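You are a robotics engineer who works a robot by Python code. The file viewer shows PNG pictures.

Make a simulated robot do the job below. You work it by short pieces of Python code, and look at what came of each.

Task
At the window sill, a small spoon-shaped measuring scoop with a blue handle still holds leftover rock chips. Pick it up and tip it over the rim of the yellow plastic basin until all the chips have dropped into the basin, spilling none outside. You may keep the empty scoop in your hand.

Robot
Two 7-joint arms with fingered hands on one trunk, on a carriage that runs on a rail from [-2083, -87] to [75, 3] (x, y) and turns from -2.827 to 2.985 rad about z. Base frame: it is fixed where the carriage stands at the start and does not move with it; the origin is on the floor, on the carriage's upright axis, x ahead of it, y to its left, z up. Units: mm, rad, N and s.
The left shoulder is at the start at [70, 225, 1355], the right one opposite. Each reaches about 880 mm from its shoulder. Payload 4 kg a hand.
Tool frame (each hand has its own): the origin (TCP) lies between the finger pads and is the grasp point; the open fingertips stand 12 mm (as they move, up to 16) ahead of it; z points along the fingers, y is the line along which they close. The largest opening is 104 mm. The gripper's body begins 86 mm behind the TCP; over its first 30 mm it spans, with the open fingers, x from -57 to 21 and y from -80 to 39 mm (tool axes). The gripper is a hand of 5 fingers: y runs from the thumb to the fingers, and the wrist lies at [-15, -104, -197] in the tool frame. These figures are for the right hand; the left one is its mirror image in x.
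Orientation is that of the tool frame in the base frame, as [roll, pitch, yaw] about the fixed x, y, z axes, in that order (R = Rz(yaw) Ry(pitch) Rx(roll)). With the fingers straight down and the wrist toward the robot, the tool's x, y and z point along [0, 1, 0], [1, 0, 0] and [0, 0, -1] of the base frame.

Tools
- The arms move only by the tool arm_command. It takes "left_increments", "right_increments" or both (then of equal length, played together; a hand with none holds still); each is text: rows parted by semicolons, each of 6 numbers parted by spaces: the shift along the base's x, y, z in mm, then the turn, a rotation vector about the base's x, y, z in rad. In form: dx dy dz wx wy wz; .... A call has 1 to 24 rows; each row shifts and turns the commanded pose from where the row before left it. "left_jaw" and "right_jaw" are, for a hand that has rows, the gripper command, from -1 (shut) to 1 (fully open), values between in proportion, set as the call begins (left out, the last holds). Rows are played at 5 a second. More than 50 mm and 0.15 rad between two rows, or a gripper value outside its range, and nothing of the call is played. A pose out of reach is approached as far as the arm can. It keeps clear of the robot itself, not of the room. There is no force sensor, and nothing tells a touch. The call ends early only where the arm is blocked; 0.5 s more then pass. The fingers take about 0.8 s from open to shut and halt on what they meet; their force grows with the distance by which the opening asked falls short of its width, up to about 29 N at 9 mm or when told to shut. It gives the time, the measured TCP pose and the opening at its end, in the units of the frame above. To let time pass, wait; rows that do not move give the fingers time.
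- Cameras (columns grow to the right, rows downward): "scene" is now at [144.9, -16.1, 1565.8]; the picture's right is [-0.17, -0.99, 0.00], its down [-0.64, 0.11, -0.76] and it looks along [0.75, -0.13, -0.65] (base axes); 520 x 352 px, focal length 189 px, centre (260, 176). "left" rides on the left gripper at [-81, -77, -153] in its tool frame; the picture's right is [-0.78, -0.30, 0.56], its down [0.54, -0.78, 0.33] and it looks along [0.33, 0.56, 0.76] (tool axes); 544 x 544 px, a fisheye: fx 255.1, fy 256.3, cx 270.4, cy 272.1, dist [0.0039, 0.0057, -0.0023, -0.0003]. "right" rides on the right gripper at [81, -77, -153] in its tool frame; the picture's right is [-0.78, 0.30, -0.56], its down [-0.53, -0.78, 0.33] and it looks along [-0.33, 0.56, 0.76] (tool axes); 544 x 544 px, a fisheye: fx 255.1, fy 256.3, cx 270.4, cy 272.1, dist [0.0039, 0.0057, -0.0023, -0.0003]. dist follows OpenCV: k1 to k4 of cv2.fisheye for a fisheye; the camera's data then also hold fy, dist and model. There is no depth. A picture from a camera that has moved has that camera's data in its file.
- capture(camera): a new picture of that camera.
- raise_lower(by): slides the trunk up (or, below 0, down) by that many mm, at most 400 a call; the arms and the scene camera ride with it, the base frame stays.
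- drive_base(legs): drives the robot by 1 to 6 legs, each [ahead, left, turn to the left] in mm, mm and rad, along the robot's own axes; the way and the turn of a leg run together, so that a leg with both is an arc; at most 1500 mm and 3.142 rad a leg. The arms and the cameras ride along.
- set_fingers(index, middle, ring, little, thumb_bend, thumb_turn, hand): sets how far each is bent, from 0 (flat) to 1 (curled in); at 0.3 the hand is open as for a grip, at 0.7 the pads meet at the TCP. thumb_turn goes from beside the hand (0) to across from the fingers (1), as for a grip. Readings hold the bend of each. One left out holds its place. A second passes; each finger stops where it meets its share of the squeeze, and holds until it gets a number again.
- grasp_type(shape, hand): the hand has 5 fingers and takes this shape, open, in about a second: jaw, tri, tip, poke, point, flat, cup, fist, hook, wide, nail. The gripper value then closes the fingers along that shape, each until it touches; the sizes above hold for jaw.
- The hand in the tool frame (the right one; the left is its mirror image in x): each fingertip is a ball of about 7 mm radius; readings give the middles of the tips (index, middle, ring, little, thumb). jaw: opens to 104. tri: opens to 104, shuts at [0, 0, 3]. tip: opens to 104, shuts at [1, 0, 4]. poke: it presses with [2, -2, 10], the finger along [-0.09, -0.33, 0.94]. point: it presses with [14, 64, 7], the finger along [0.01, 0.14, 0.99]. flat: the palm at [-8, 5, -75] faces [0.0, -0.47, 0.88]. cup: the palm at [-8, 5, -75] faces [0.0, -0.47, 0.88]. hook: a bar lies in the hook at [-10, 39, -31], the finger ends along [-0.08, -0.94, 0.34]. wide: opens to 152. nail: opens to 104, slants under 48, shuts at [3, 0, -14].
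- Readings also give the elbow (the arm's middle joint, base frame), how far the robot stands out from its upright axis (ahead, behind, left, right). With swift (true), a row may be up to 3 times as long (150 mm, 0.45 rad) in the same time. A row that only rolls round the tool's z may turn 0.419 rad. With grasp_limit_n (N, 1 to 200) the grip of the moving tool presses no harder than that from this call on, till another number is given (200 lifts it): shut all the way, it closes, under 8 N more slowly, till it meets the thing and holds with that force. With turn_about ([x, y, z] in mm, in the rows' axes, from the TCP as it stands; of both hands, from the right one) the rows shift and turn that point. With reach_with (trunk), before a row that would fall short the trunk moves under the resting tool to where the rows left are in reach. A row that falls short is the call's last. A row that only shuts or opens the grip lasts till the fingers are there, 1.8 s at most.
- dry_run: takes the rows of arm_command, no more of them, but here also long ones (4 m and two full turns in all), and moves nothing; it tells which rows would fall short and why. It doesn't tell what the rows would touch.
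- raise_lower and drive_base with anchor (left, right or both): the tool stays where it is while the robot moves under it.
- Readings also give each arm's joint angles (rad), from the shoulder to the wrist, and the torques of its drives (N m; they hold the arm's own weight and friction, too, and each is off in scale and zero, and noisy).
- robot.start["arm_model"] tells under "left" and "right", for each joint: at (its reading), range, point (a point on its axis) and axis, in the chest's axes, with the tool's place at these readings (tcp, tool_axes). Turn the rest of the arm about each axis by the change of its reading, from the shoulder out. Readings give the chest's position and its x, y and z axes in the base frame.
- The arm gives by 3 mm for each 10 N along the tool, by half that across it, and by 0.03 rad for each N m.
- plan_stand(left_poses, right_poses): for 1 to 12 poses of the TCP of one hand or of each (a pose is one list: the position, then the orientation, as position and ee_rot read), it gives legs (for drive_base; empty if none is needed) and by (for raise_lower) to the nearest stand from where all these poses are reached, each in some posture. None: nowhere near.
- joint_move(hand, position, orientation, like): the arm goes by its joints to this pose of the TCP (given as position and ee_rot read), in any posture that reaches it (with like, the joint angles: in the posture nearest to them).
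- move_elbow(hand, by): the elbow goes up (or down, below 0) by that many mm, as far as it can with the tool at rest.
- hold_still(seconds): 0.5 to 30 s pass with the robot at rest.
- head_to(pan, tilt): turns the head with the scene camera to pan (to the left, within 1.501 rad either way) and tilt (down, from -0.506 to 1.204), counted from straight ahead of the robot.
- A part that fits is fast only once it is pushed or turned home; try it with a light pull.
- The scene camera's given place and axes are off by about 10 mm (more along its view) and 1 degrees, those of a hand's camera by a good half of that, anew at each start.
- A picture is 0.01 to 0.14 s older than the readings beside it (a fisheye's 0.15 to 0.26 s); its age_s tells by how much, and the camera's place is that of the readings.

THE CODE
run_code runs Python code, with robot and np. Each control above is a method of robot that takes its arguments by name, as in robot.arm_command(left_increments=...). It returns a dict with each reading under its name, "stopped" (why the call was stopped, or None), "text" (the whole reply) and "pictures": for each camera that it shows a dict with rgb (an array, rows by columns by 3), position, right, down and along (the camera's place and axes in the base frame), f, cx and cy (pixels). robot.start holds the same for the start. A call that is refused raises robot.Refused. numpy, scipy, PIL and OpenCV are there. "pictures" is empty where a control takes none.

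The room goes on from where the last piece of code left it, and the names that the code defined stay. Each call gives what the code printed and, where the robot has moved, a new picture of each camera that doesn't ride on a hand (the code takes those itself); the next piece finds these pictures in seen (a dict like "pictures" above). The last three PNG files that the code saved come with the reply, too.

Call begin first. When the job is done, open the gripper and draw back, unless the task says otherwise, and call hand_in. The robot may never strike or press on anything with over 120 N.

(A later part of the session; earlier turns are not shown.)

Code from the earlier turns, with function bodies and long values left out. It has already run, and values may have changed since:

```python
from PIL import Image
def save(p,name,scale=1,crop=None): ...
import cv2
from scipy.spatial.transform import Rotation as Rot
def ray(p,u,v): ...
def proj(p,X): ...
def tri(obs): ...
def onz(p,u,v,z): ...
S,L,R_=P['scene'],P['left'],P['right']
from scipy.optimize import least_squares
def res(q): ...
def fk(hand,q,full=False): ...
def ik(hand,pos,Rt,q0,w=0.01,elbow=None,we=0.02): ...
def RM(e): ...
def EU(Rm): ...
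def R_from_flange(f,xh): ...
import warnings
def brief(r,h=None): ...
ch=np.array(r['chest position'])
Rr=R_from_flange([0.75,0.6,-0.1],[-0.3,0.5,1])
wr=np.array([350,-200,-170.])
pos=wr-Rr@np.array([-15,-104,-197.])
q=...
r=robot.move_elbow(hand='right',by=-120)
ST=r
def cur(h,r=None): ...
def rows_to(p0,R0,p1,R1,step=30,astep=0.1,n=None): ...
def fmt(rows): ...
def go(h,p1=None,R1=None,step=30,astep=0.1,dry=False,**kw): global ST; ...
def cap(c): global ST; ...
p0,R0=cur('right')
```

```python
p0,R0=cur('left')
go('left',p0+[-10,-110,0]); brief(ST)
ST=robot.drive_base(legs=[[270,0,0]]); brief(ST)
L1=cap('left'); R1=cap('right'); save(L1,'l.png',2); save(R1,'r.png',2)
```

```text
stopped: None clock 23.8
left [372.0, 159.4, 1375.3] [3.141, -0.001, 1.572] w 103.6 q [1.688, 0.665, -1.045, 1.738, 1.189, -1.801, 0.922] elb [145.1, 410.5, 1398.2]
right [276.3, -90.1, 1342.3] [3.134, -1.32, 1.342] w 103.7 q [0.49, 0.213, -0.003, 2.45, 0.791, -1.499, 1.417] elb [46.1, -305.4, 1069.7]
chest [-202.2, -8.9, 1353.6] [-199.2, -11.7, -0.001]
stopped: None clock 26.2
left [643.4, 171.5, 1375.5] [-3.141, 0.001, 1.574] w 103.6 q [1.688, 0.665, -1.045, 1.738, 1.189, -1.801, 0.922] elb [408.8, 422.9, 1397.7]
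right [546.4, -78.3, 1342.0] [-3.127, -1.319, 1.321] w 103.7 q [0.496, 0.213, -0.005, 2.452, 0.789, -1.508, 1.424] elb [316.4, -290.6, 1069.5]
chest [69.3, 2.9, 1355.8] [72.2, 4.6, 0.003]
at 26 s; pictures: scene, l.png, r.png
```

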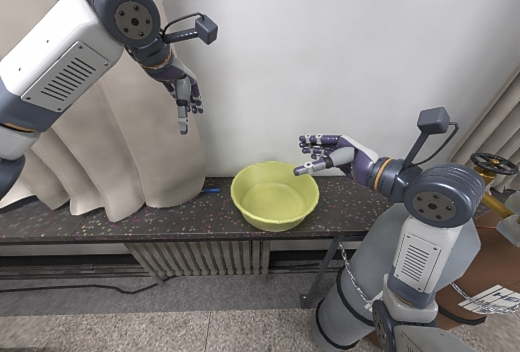

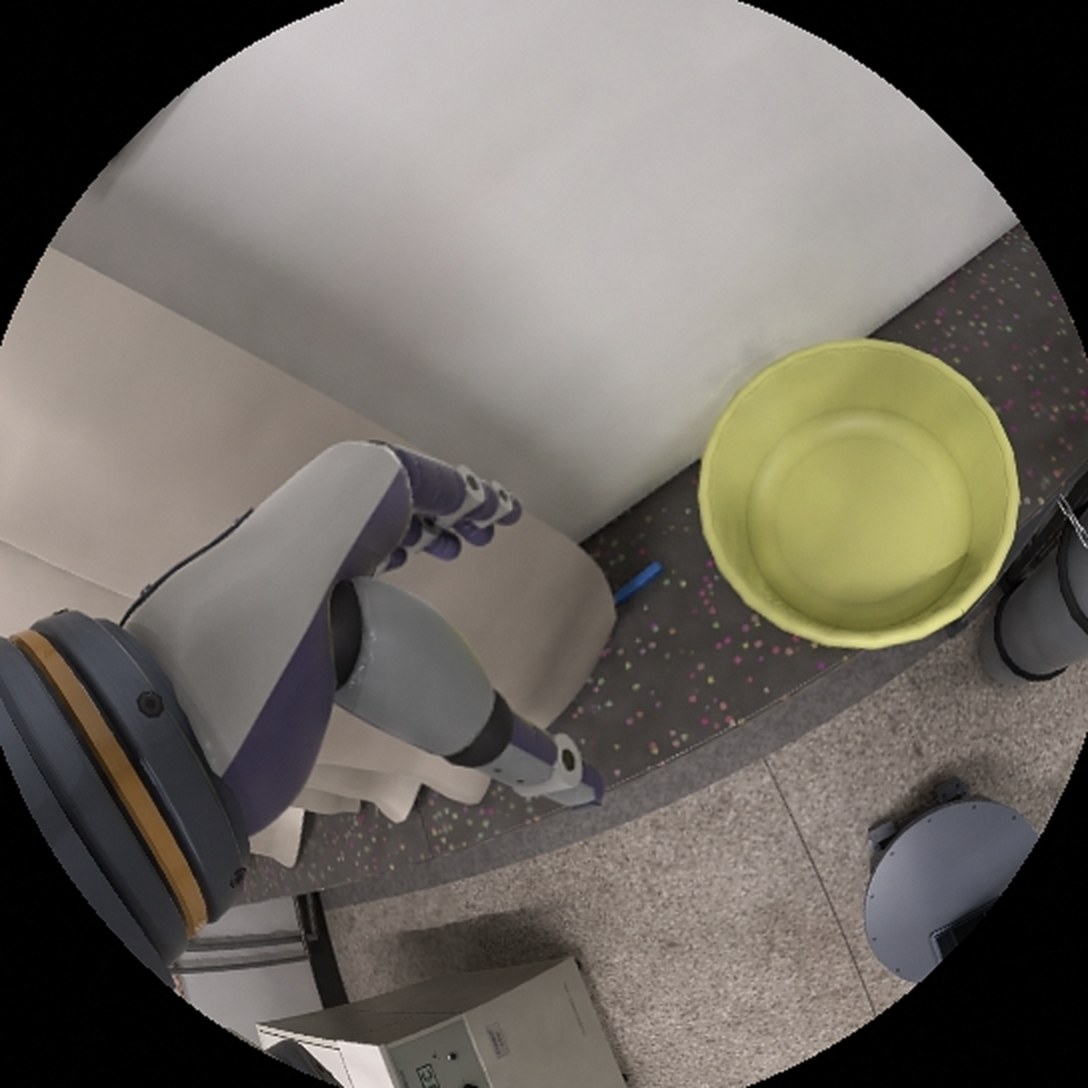

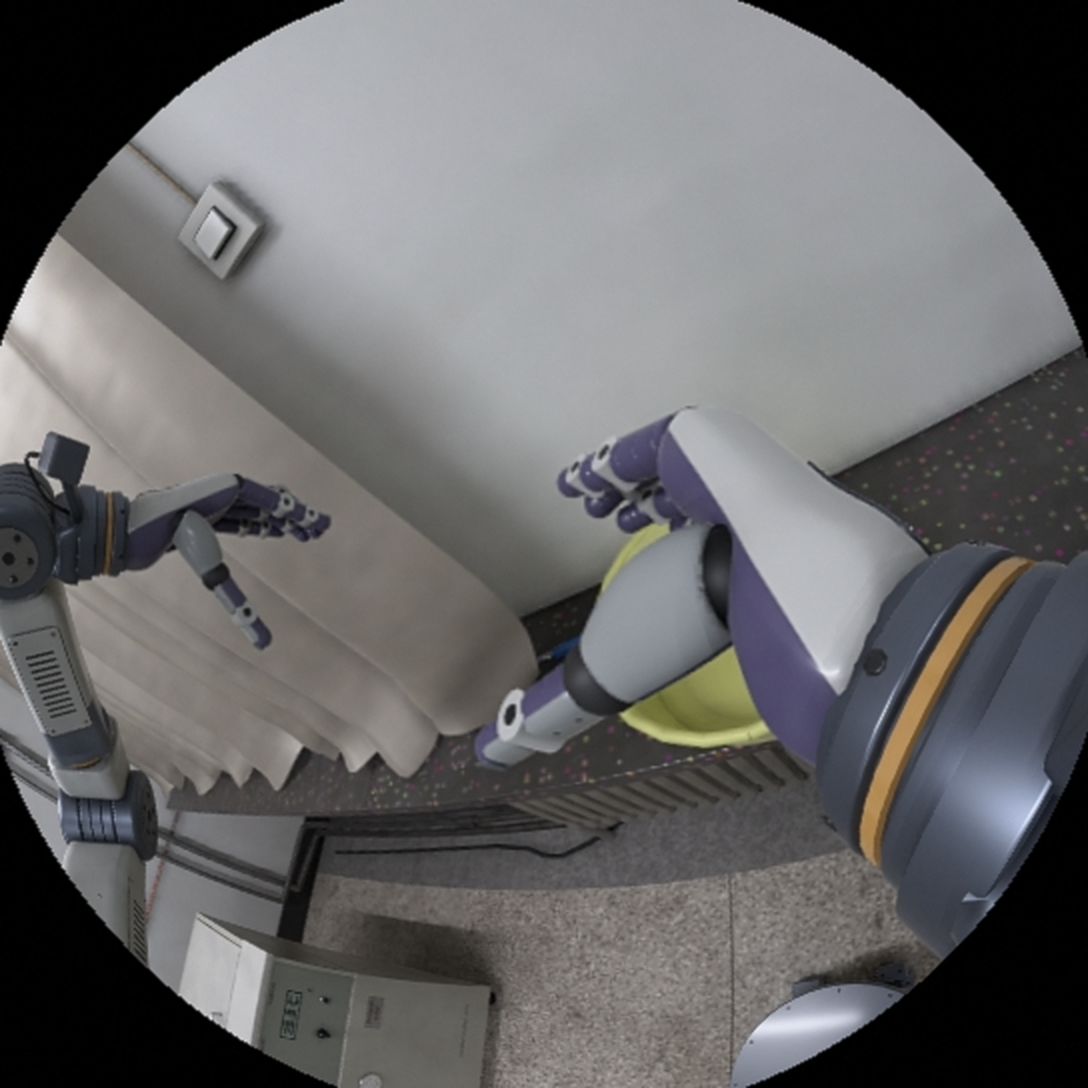

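```python
ST=robot.raise_lower(by=-130); brief(ST)
Rd=RM([np.pi,0,np.pi/2])
go('left',[830,40,1170],Rd,dry=True)
go('left',[830,40,1170],Rd); brief(ST)
L2=cap('left'); R2=cap('right'); save(L2,'l.png',2); save(R2,'r.png',2)
```

```text
stopped: None clock 28.3
left [640.4, 170.9, 1246.3] [3.141, 0.001, 1.574] w 103.6 q [1.682, 0.667, -1.044, 1.744, 1.185, -1.801, 0.923] elb [409.8, 428.4, 1269.0]
right [546.0, -77.6, 1213.4] [-3.129, -1.321, 1.322] w 103.7 q [0.489, 0.213, -0.003, 2.452, 0.789, -1.503, 1.419] elb [312.3, -294.9, 942.9]
chest [67.5, 1.8, 1226.6] [72.4, 4.5, 0.003]
every row is in reach
left fingertips at the last pose, as now bent (base frame): [[889.0, 35.0, 1166.0], [890.0, 52.0, 1165.0], [891.0, 69.0, 1169.0], [888.0, 84.0, 1188.0], [772.0, 41.0, 1167.0]]
stopped: None clock 31.3
left [828.2, 40.3, 1168.6] [3.141, 0.001, 1.574] w 103.6 q [1.658, 0.058, -1.175, 0.761, 0.939, -1.393, 0.649] elb [476.0, 228.7, 1264.7]
right [545.5, -78.7, 1212.9] [-3.136, -1.319, 1.328] w 103.7 q [0.487, 0.213, -0.003, 2.452, 0.789, -1.501, 1.419] elb [312.3, -294.9, 942.9]
chest [67.9, 1.9, 1226.5] [72.4, 4.6, 0.003]
at 31 s; pictures: scene, l.png, r.png
```

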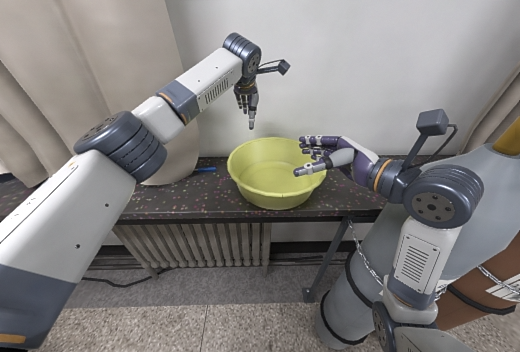

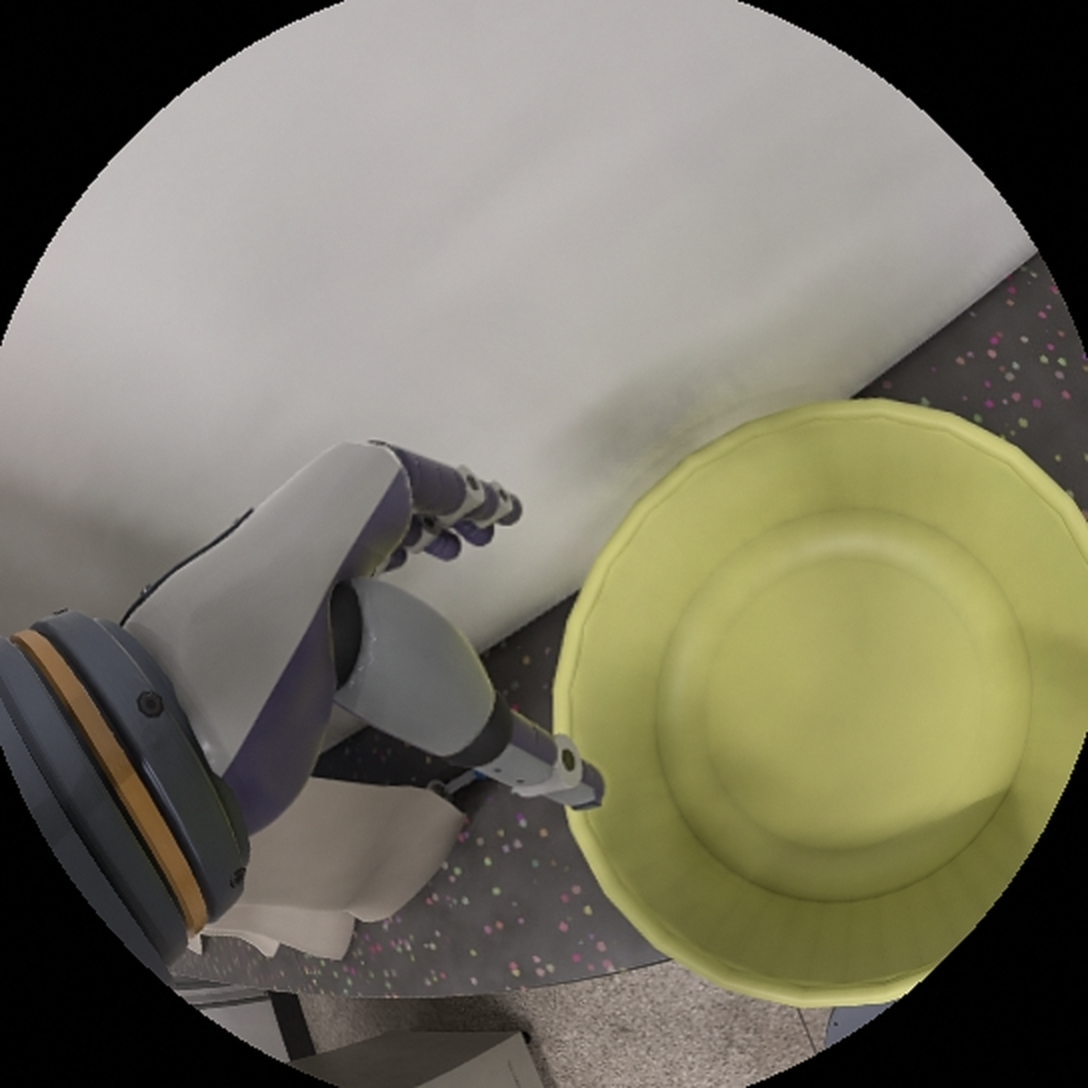

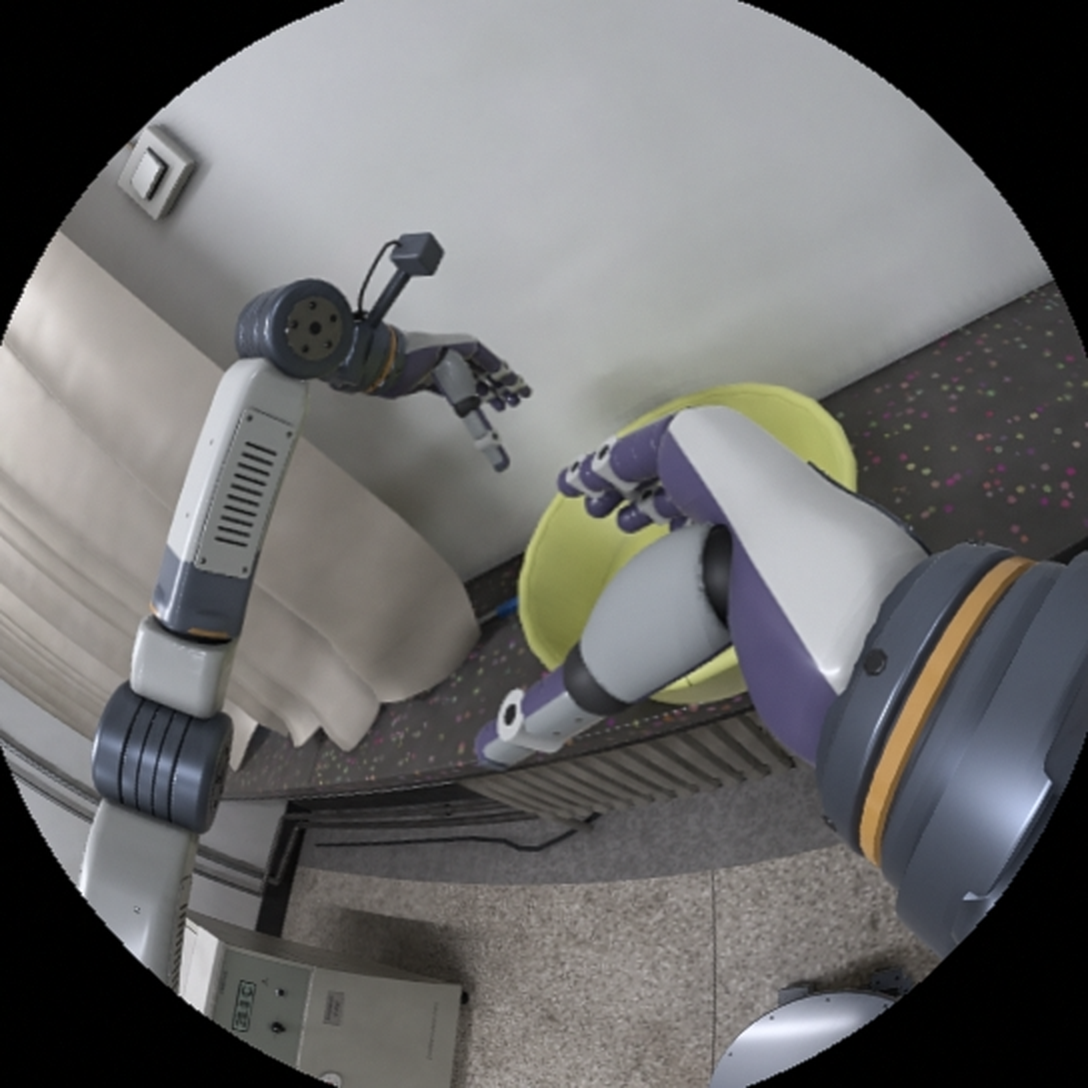

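```python
WL=np.array([15,-104,-197.]); CL=np.array([-81,-77,-153.])
Rv=R_from_flange([0.1,0.1,-1],[-0.7,0.7,0])
pv=np.array([745,110,1365.])-Rv@WL
print(pv,pv+Rv@CL)
go('left',pv,Rv,dry=True)
```

```text
[ 752.885   96.672 1142.267] [ 814.611   43.846 1313.434]
every row is in reach
left fingertips at the last pose, as now bent (base frame): [[795.0, 128.0, 1112.0], [783.0, 140.0, 1111.0], [773.0, 154.0, 1114.0], [768.0, 169.0, 1132.0], [719.0, 60.0, 1170.0]]
at 31 s; pictures: scene
```

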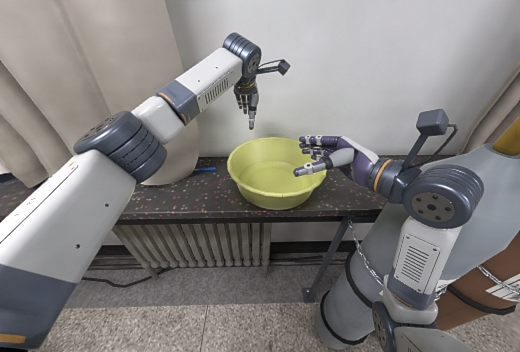

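```python
go('left',pv,Rv); brief(ST)
L3=cap('left'); save(L3,'l.png',2)
def zoom(p,X,name,half=60,scale=8,marks=None,gamma=1.0):
    u,v=proj(p,X)[0]; u0,v0=int(u-half),int(v-half)
    a=np.asarray(p['rgb']).astype(np.float32)/255
    a=(a**gamma*255).astype(np.uint8)
    im=Image.fromarray(a).crop((u0,v0,u0+2*half,v0+2*half)).resize((2*half*scale,)*2,Image.BICUBIC)
    if marks is not None:
        from PIL import ImageDraw
        d=ImageDraw.Draw(im)
        for uu,vv in proj(p,marks):
            x,y=(uu-u0+.5)*scale,(vv-v0+.5)*scale; d.ellipse((x-3,y-3,x+3,y+3),fill=(255,0,0))
    im.save(name); print(name,'origin',u0,v0,'scale',scale)
    return lambda x,y:(p,u0+x/scale-.5,v0+y/scale-.5)
z3=zoom(L3,[860,270,940],'z.png',gamma=0.7)
```

```text
stopped: None clock 33.7
left [754.7, 97.0, 1142.1] [-2.633, 0.001, 2.354] w 103.6 q [1.653, 0.101, -1.107, 0.658, 1.1, -1.88, 1.253] elb [473.7, 246.0, 1262.1]
right [544.8, -77.7, 1212.5] [-3.136, -1.319, 1.328] w 103.7 q [0.496, 0.213, -0.003, 2.45, 0.789, -1.506, 1.422] elb [311.6, -295.5, 940.6]
chest [68.0, 3.9, 1226.6] [72.4, 4.5, 0.003]
z.png origin 166 140 scale 8
at 34 s; pictures: scene, l.png, z.png
```

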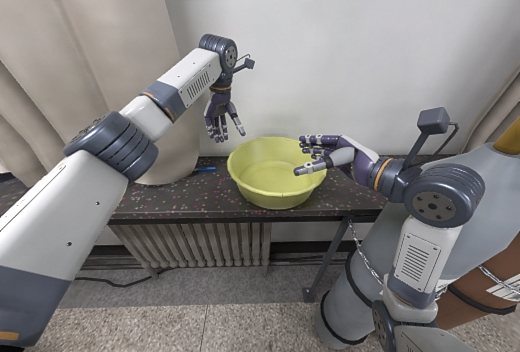

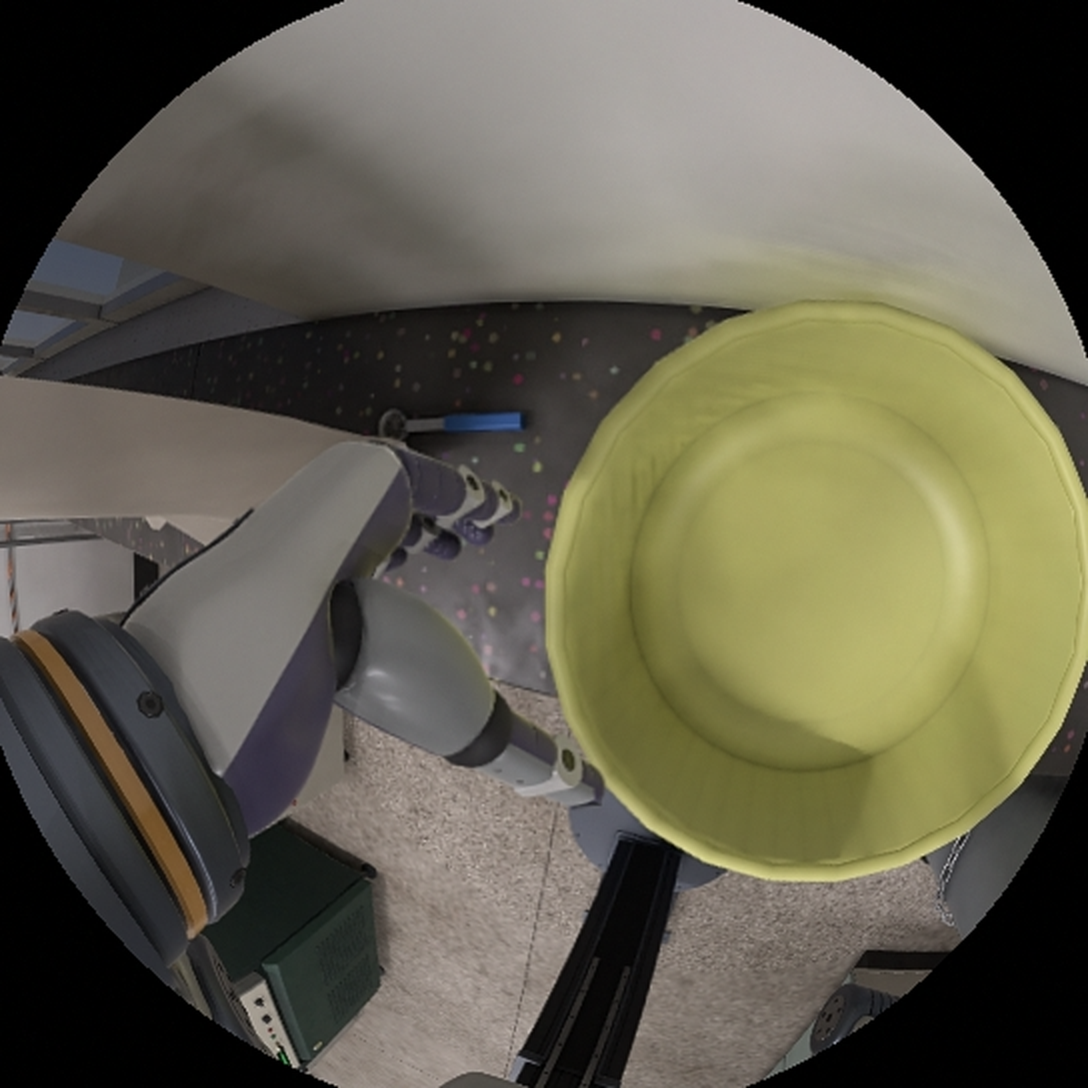

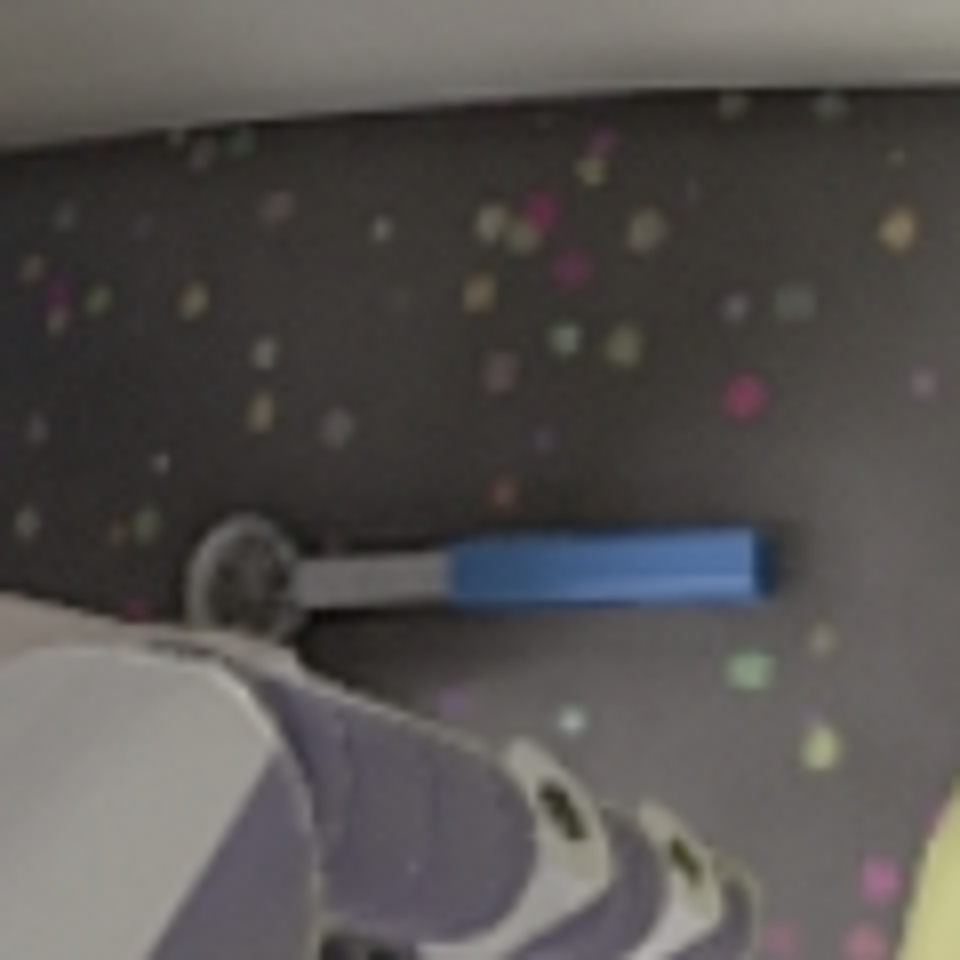

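```python
V=[L,L1,L2,L3]
Rv2=R_from_flange([0.25,0.05,-1],[-0.8,0.6,0])
pv2=np.array([735,130,1320.])-Rv2@WL
print(pv2,pv2+Rv2@CL, pv2+Rv2@[10,74,11])
go('left',pv2,Rv2); brief(ST,'left')
L4=cap('left'); V.append(L4); save(L4,'l.png',2)
z4=zoom(L4,[860,270,940],'z.png',gamma=0.7)
```

```text
[ 779.224  103.905 1102.714] [ 818.602   69.543 1284.833] [ 815.41   153.987 1059.363]
stopped: None clock 35.4
left [780.5, 103.4, 1105.1] [-2.696, 0.163, 2.463] w 103.6 q [1.534, 0.216, -1.08, 0.885, 1.035, -1.731, 1.459] elb [471.9, 283.4, 1223.1]
chest [67.7, 2.1, 1224.8] [72.4, 4.5, 0.003]
z.png origin 154 156 scale 8
at 35 s; pictures: scene, l.png, z.png
```

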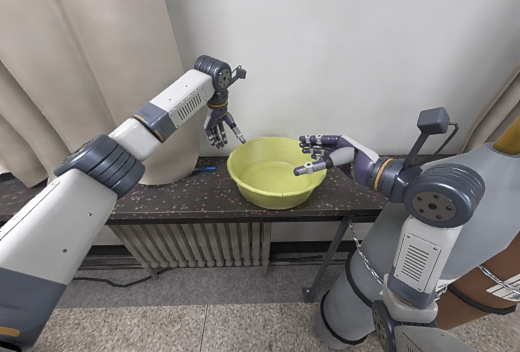

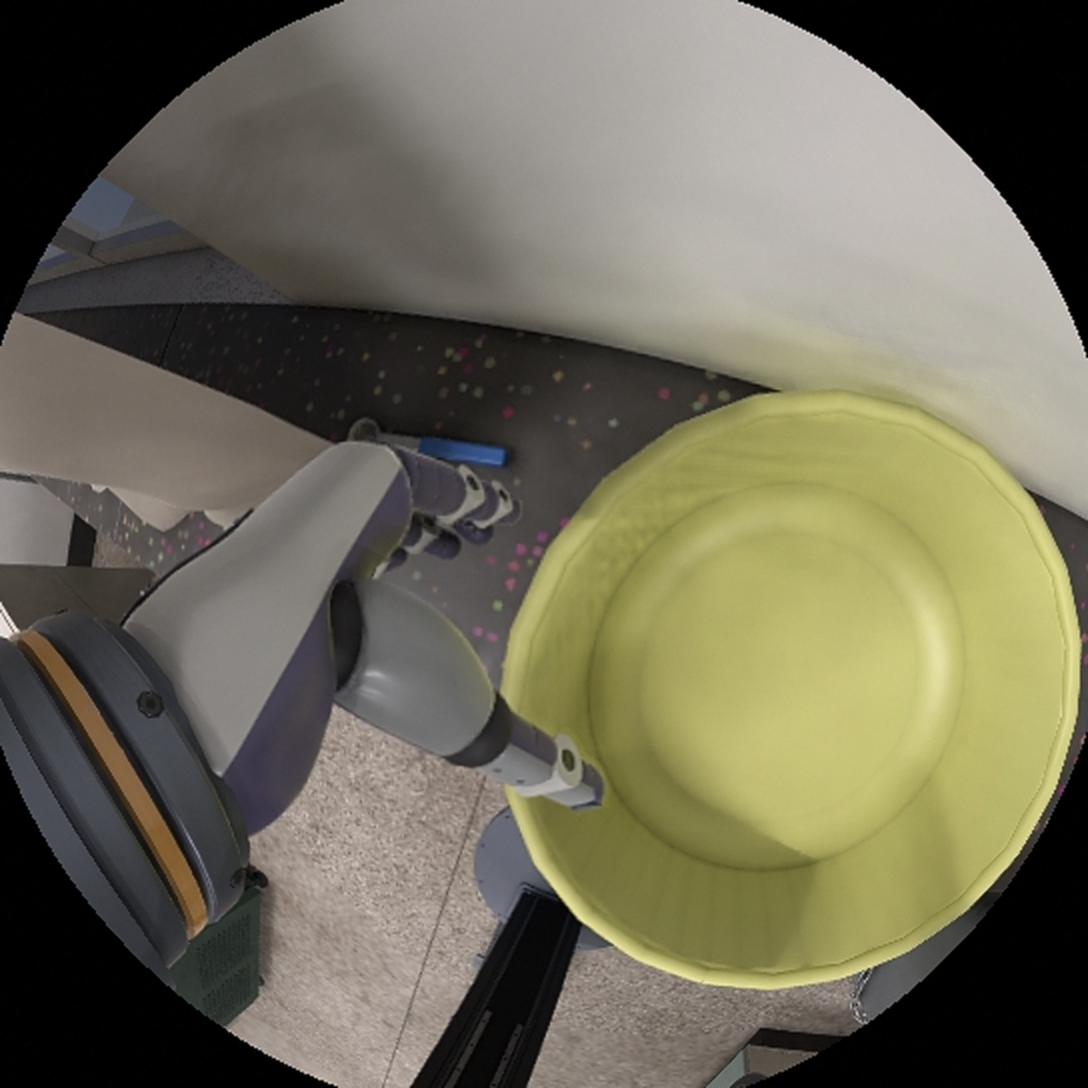

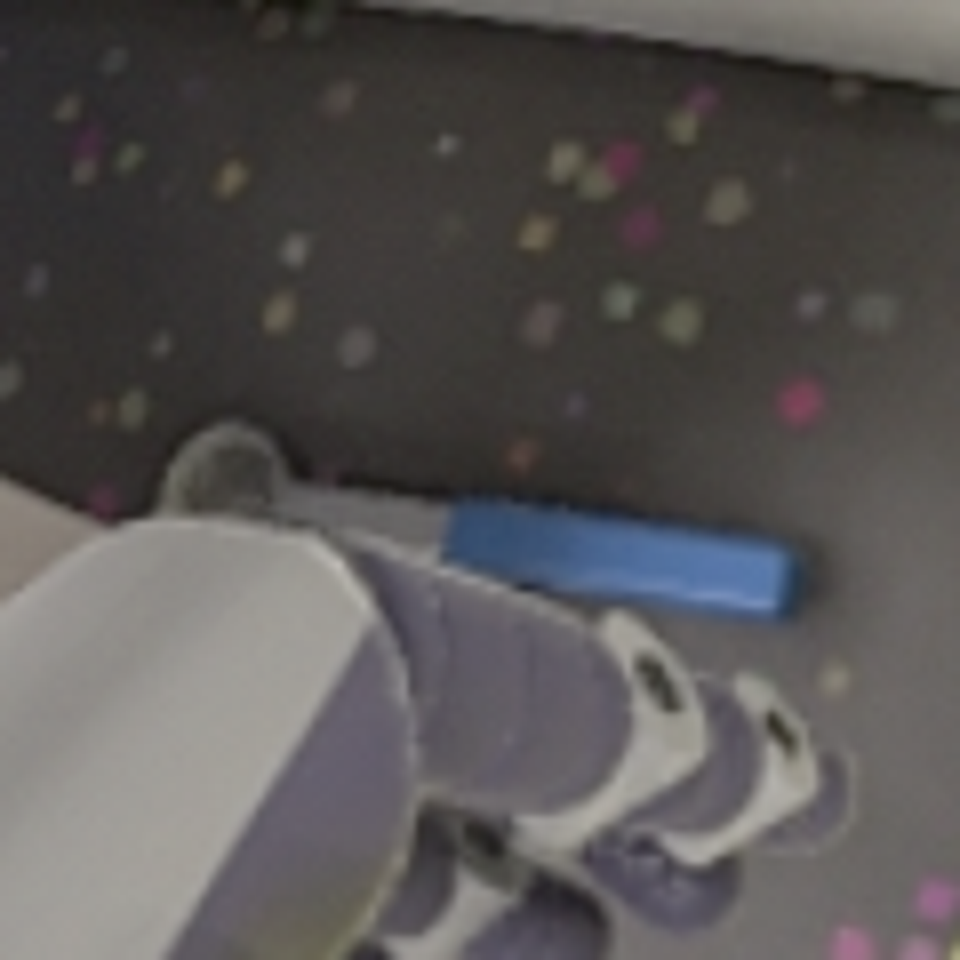

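```python
def ortho(p,z,x0=600,x1=1000,y0=-300,y1=500,res=1.0):
    xs=np.arange(x1,x0,-res); ys=np.arange(y1,y0,-res)
    XX,YY=np.meshgrid(xs,ys,indexing='ij')
    uv=proj(p,np.stack([XX.ravel(),YY.ravel(),np.full(XX.size,z)],1)).astype(np.float32)
    return cv2.remap(np.asarray(p['rgb']).astype(np.uint8),uv[:,0].reshape(XX.shape),uv[:,1].reshape(XX.shape),cv2.INTER_CUBIC)
print(tri([z3(745,397),z4(801,401)]),tri([z3(262,412),z4(280,313)]),tri([z3(479,291),z4(536,233)]))
L['state']={k:v for k,v in robot.start.items() if k not in('pictures','text')}
os_=[ortho(p,935,y0=50,y1=500) for p in V]
os_.append(ortho(R2,935,y0=50,y1=500))
Image.fromarray(np.vstack([np.hstack(os_[:3]),np.hstack(os_[3:6])])).save('o.png')
```

```text
(array([ 861.424,  153.122, 1081.837]), [2.1, 2.1]) (array([ 835.477,  132.225, 1202.884]), [0.8, 0.8]) (array([ 860.231,  161.015, 1133.963]), [1.4, 1.4])
at 35 s; pictures: o.png
```

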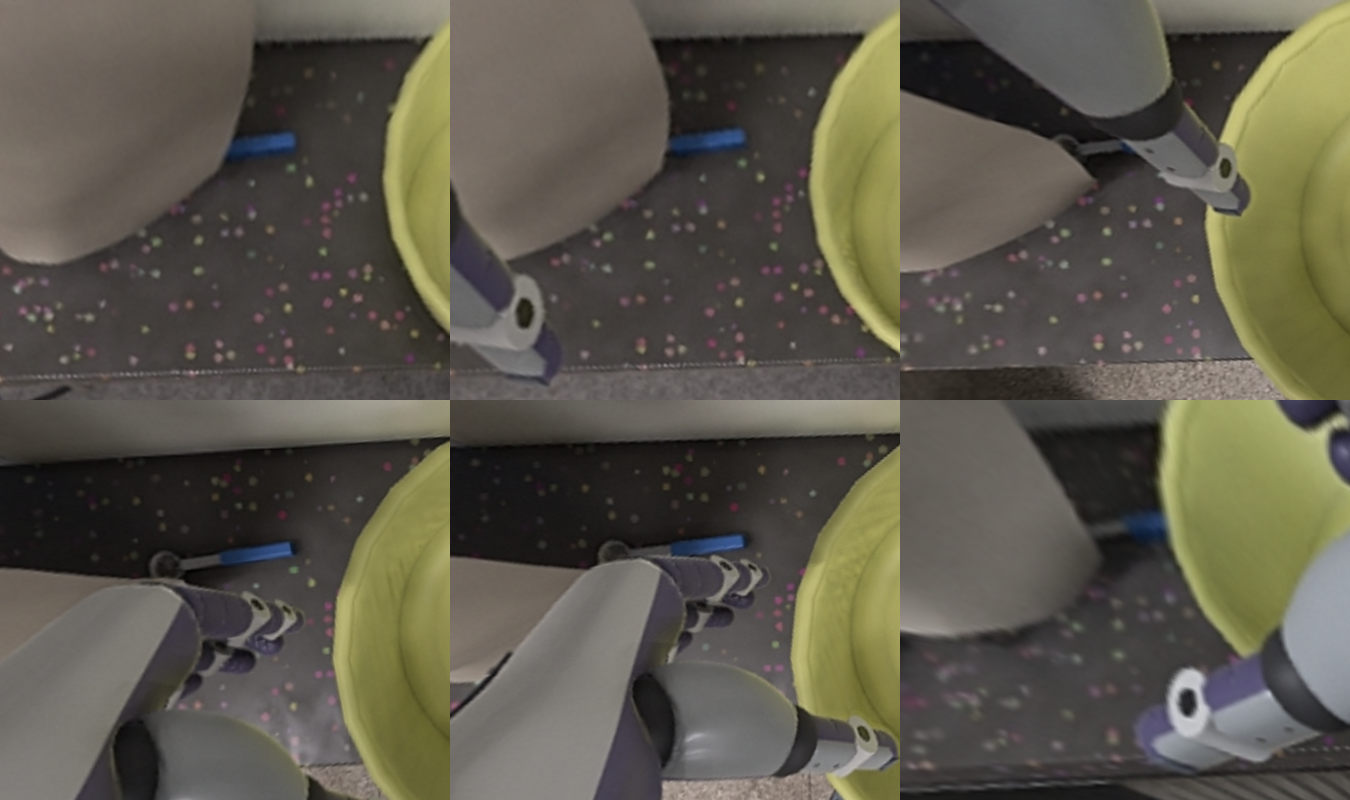

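```python
def look(c,wait=0.6):
    global ST
    if wait: ST=robot.hold_still(seconds=wait)
    return cap(c)
V=[L]
V.append(look('left'))
go('left',pv,Rv); V.append(look('left'))
go('left',[760,120,1130],Rd); V.append(look('left'))
go('left',[720,170,1090],Rd); V.append(look('left'))
R3=cap('right')
brief(ST,'left')
os_=[ortho(p,935,y0=50,y1=500) for p in V]
os_.append(ortho(R3,935,y0=50,y1=500))
Image.fromarray(np.vstack([np.hstack(os_[:3]),np.hstack(os_[3:6])])).save('o.png')
save(V[-1],'l.png',2); save(R3,'r.png',2)
```

```text
stopped: None clock 42.4
left [721.2, 172.1, 1090.3] [3.14, -0.001, 1.57] w 103.6 q [1.436, 0.653, -1.19, 1.618, 0.965, -1.463, 0.878] elb [417.4, 418.1, 1193.5]
chest [67.4, 2.4, 1224.5] [72.4, 4.6, 0.003]
at 42 s; pictures: scene, o.png, l.png, r.png
```

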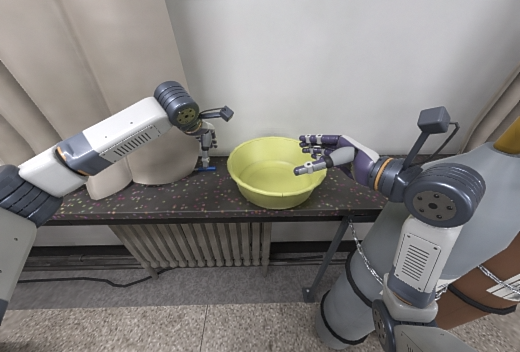

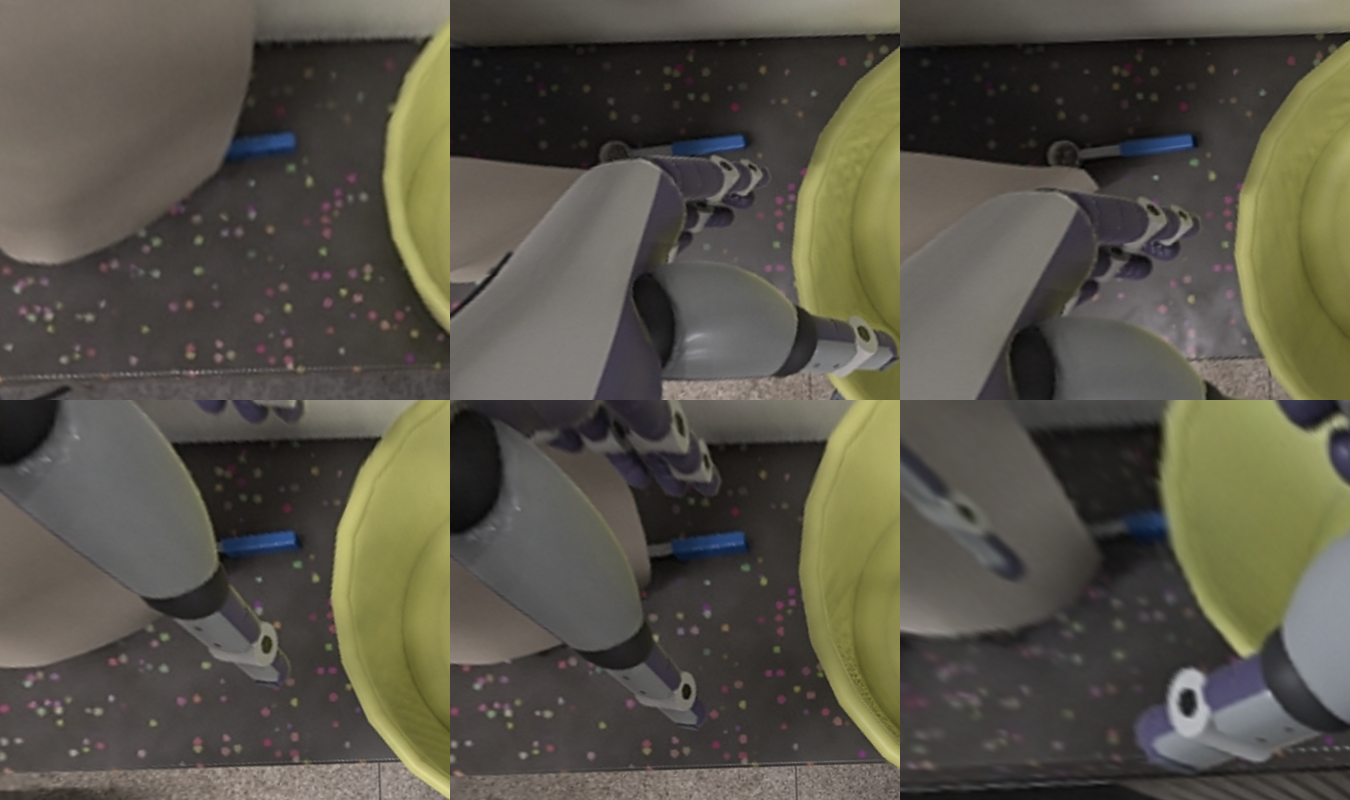

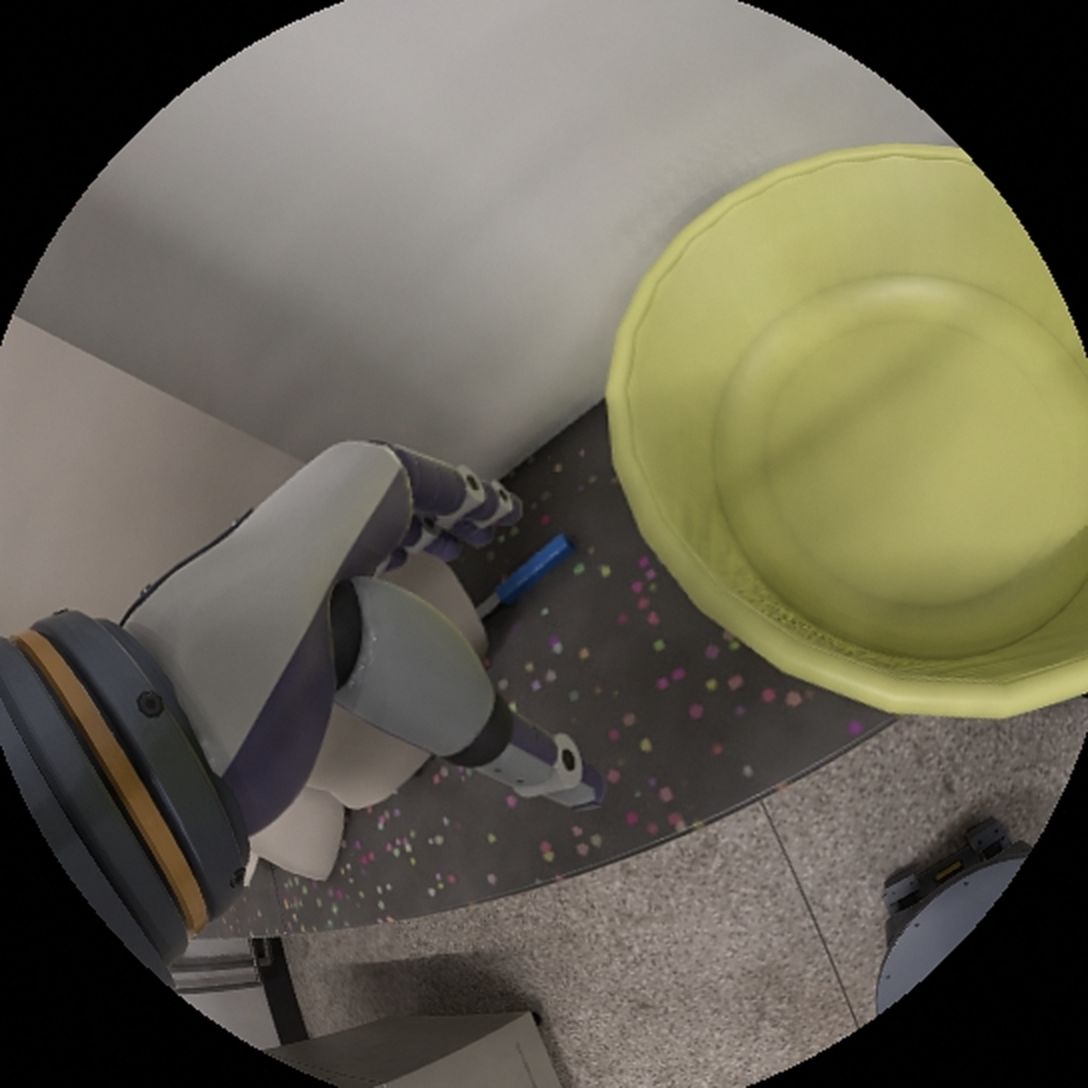

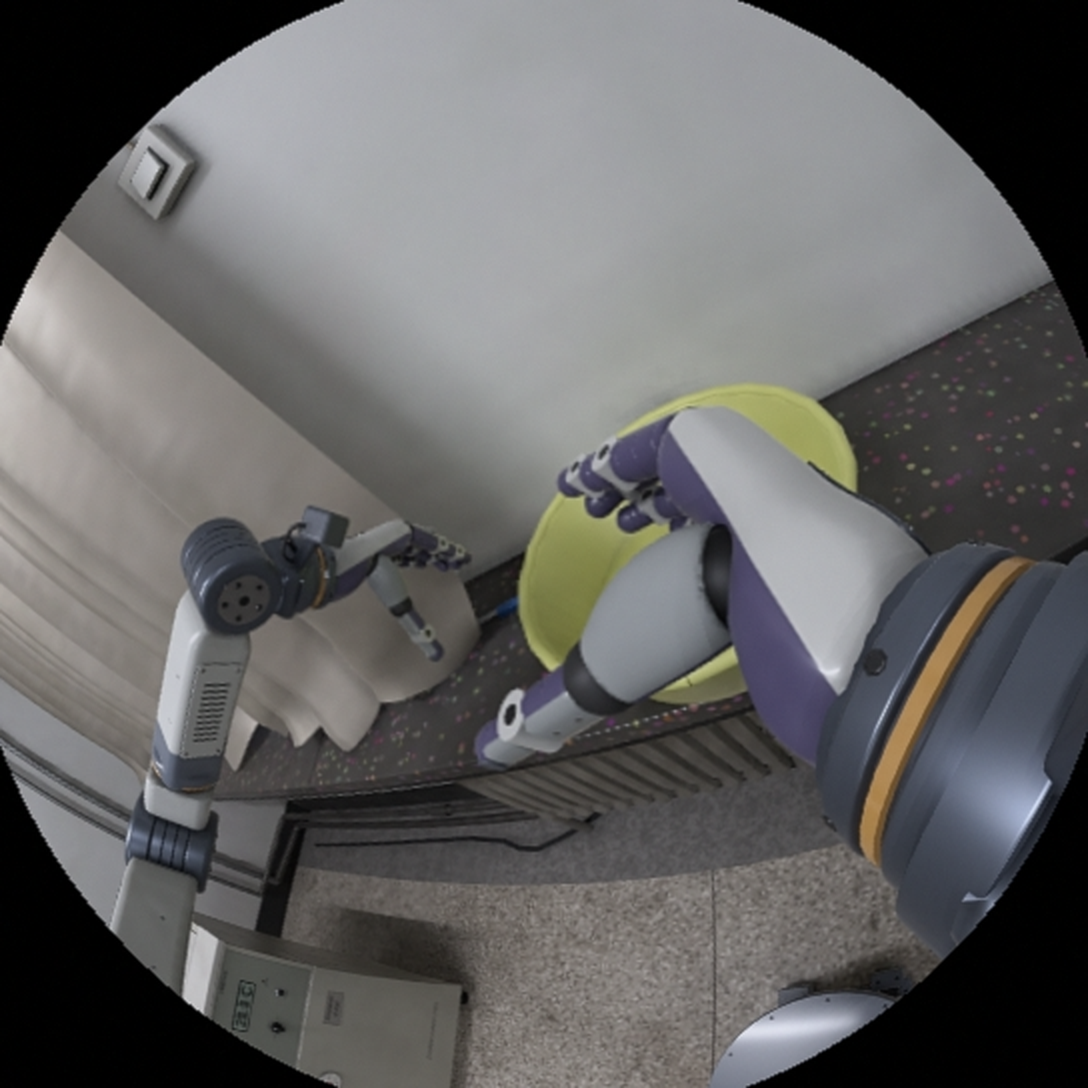

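```python
from scipy import ndimage as ndi
def blobs(p,z=935,x0=640,x1=955,y0=-500,y1=560):
    o=ortho(p,z,x0,x1,y0,y1).astype(np.float32)
    g=o.max(2)
    bg=cv2.medianBlur(g.astype(np.uint8),31).astype(np.float32)
    d=cv2.GaussianBlur(g,(0,0),1.5)-bg
    big=cv2.dilate((cv2.medianBlur(g.astype(np.uint8),15).astype(np.float32)-cv2.medianBlur(g.astype(np.uint8),41)>15).astype(np.uint8),np.ones((7,7)))
    bgc=np.stack([cv2.medianBlur(o[...,i].astype(np.uint8),21) for i in range(3)],2).astype(float)
    ok=(bgc.max(2)-bgc.min(2)<14)&(bgc.max(2)<115)&(bgc.max(2)>15)
    ok=cv2.erode(ok.astype(np.uint8),np.ones((13,13)))>0
    pk=(d==ndi.maximum_filter(d,9))&(d>16)&ok&(big==0)
    out=[]
    for i,j in zip(*np.nonzero(pk)):
        if i<6 or j<6 or i>=g.shape[0]-6 or j>=g.shape[1]-6: continue
        w=np.clip(d[i-5:i+6,j-5:j+6]-0.5*d[i,j],0,None)
        if w[0].sum()+w[-1].sum()+w[:,0].sum()+w[:,-1].sum()>0.03*w.sum(): continue
        ci,cj=ndi.center_of_mass(w)
        X=np.array([x1-(i-5+ci),y1-(j-5+cj),z]); out.append(np.r_[X[:2],proj(p,X)[0]])
    return np.array(out)
def corr(p,c,hand='left',dv=None):
    # c: mount correction (dx,dy,dz in tool, rotvec in tool)
    Rt=RM(p['state'][hand+'_ee_rot']); q=dict(p)
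    dR=Rt@Rot.from_rotvec(c[3:6]).as_matrix()@Rt.T
    q['position']=np.array(p['position'])+Rt@c[:3]
    if dv is not None:
        q['position']=q['position']+dv[:3]; dR=Rot.from_rotvec(dv[3:]).as_matrix()@dR
    for k in('right','down','along'): q[k]=dR@np.array(p[k])
    return q
def tracks(Vs,z=935,ref=None,tol=3.0):
    B=[blobs(p,z) for p in Vs]
    T=[]  # each: dict view->(u,v), xy
    order=np.argsort([-len(b) for b in B])
    for k in order:
        b=B[k]
        if T:
            xy=np.array([t['xy'] for t in T]); D=xy[None]-b[:,None,:2]
            m=np.linalg.norm(D,axis=2)<14; dd=D[m]
            sc=[(np.linalg.norm(dd-x,axis=1)<2).sum() for x in dd]; s=dd[np.argmax(sc)]
            pos=b[:,:2]+s
            for it in range(4):
                Dn=np.linalg.norm(xy[None]-pos[:,None],axis=2); j=Dn.argmin(1); g=Dn.min(1)<tol
                A=np.c_[b[:,:2]-[800,200],np.ones(len(b))]
                M=np.linalg.lstsq(A[g],xy[j[g]],rcond=None)[0]; pos=A@M
            print(k,len(b),g.sum(),s)
        else: g=np.zeros(len(b),bool); pos=b[:,:2]
        for i in range(len(b)):
            if g[i]: T[j[i]]['obs'][k]=b[i,2:]
            else: T.append({'xy':pos[i],'obs':{k:b[i,2:]}})
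    return [t for t in T if len(t['obs'])>=2]
def bundle(Vs,T,extra=None):
    n=len(Vs); m=len(T)
    idx=[np.array([i for i,t in enumerate(T) if k in t['obs']],int) for k in range(n)]
    uv=[np.array([T[i]['obs'][k] for i in idx[k]]) for k in range(n)]
    def f(x):
        c=x[:6]; z=x[6]; dv=x[7:7+6*n].reshape(n,6); xy=x[7+6*n:].reshape(m,2)
        r=[c[:3]/5,c[3:]/0.01,(dv[:,:3]/0.7).ravel(),(dv[:,3:]/0.0015).ravel()]
        if extra: r.append(extra(c))
        for k in range(n):
            if len(idx[k])==0: continue
            X=np.c_[xy[idx[k]],np.full(len(idx[k]),z)]
            e=(proj(corr(Vs[k],c,dv=dv[k]),X)-uv[k]).ravel()/0.3
            r.append(np.sign(e)*np.sqrt(2*(np.sqrt(1+e*e)-1)))
        return np.concatenate(r)
    x0=np.r_[np.zeros(6),935,np.zeros(6*n),np.array([t['xy'] for t in T]).ravel()]
    o=least_squares(f,x0,x_scale='jac',max_nfev=40)
    cov=np.linalg.inv(o.jac.T@o.jac)
    print('c',o.x[:6],'z',o.x[6],'sd',np.sqrt(np.diag(cov))[:7],'rms',np.sqrt(np.mean(o.fun**2)))
    print(o.x[7:7+6*n].reshape(n,6)*[1,1,1,1000,1000,1000])
    return o.x[:6],o.x[6],o.x[7:7+6*n].reshape(n,6)
T=tracks(V); print(len(T))
cL,zS,dV=bundle(V,T)
```

```text
4 66 49 [-3.131  4.99 ]
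3 62 53 [-5.716  7.134]
1 42 23 [-3.152  4.274]
2 42 39 [-4.152  3.78 ]
89
c [-2.199 -4.906  0.305 -0.001 -0.002 -0.007] z 920.5069541313868 sd [2.074 1.755 3.482 0.002 0.002 0.005 3.571] rms 0.26980255089893673
[[ 0.149  0.041  0.012 -0.307 -0.005 -0.564]
 [ 0.18   0.909 -0.149  0.688 -0.228  0.21 ]
 [-0.138 -1.081  0.153 -0.394  0.168 -0.379]
 [-0.135  0.363 -0.064  0.025  0.07   1.277]
 [-0.055 -0.232  0.049  0.005  0.229 -0.349]]
at 42 s; pictures: none, as the robot has not moved
```

```python
Vc=[corr(p,cL,dv=dV[k]) for k,p in enumerate(V)]
def tipsW(st,h='left'):
    return np.array(st[h+'_position'])+np.array(st[h+'_fingertips'])@RM(st[h+'_ee_rot']).T
p=corr(V[4],cL); tw=tipsW(V[4]['state'])
def ring(p,X,r):
    d=X-p['position']; d/=np.linalg.norm(d); a=np.cross(d,[0,0,1.]); a/=np.linalg.norm(a); b=np.cross(d,a)
    return [X+r*(np.cos(t)*a+np.sin(t)*b) for t in np.linspace(0,6.28,16)]
zoom(p,tw[0],'a.png',half=35,scale=10,marks=np.vstack([ring(p,x,7) for x in tw]),gamma=0.6)
zoom(p,tw[4],'b.png',half=35,scale=10,marks=np.vstack([ring(p,x,7) for x in tw]),gamma=0.6)
a=Image.open('a.png');b=Image.open('b.png');im=Image.new('RGB',(1400,700));im.paste(a,(0,0));im.paste(b,(700,0));im.save('ab.png')
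import os; os.remove('a.png'); os.remove('b.png')
z2=zoom(Vc[2],[860,280,930],'z2.png',half=55,scale=9,gamma=0.6)
z4=zoom(Vc[4],[860,260,930],'z4.png',half=55,scale=9,gamma=0.6)
```

```text
a.png origin 220 218 scale 10
b.png origin 257 354 scale 10
z2.png origin 171 141 scale 9
z4.png origin 200 231 scale 9
at 42 s; pictures: ab.png, z2.png, z4.png
```

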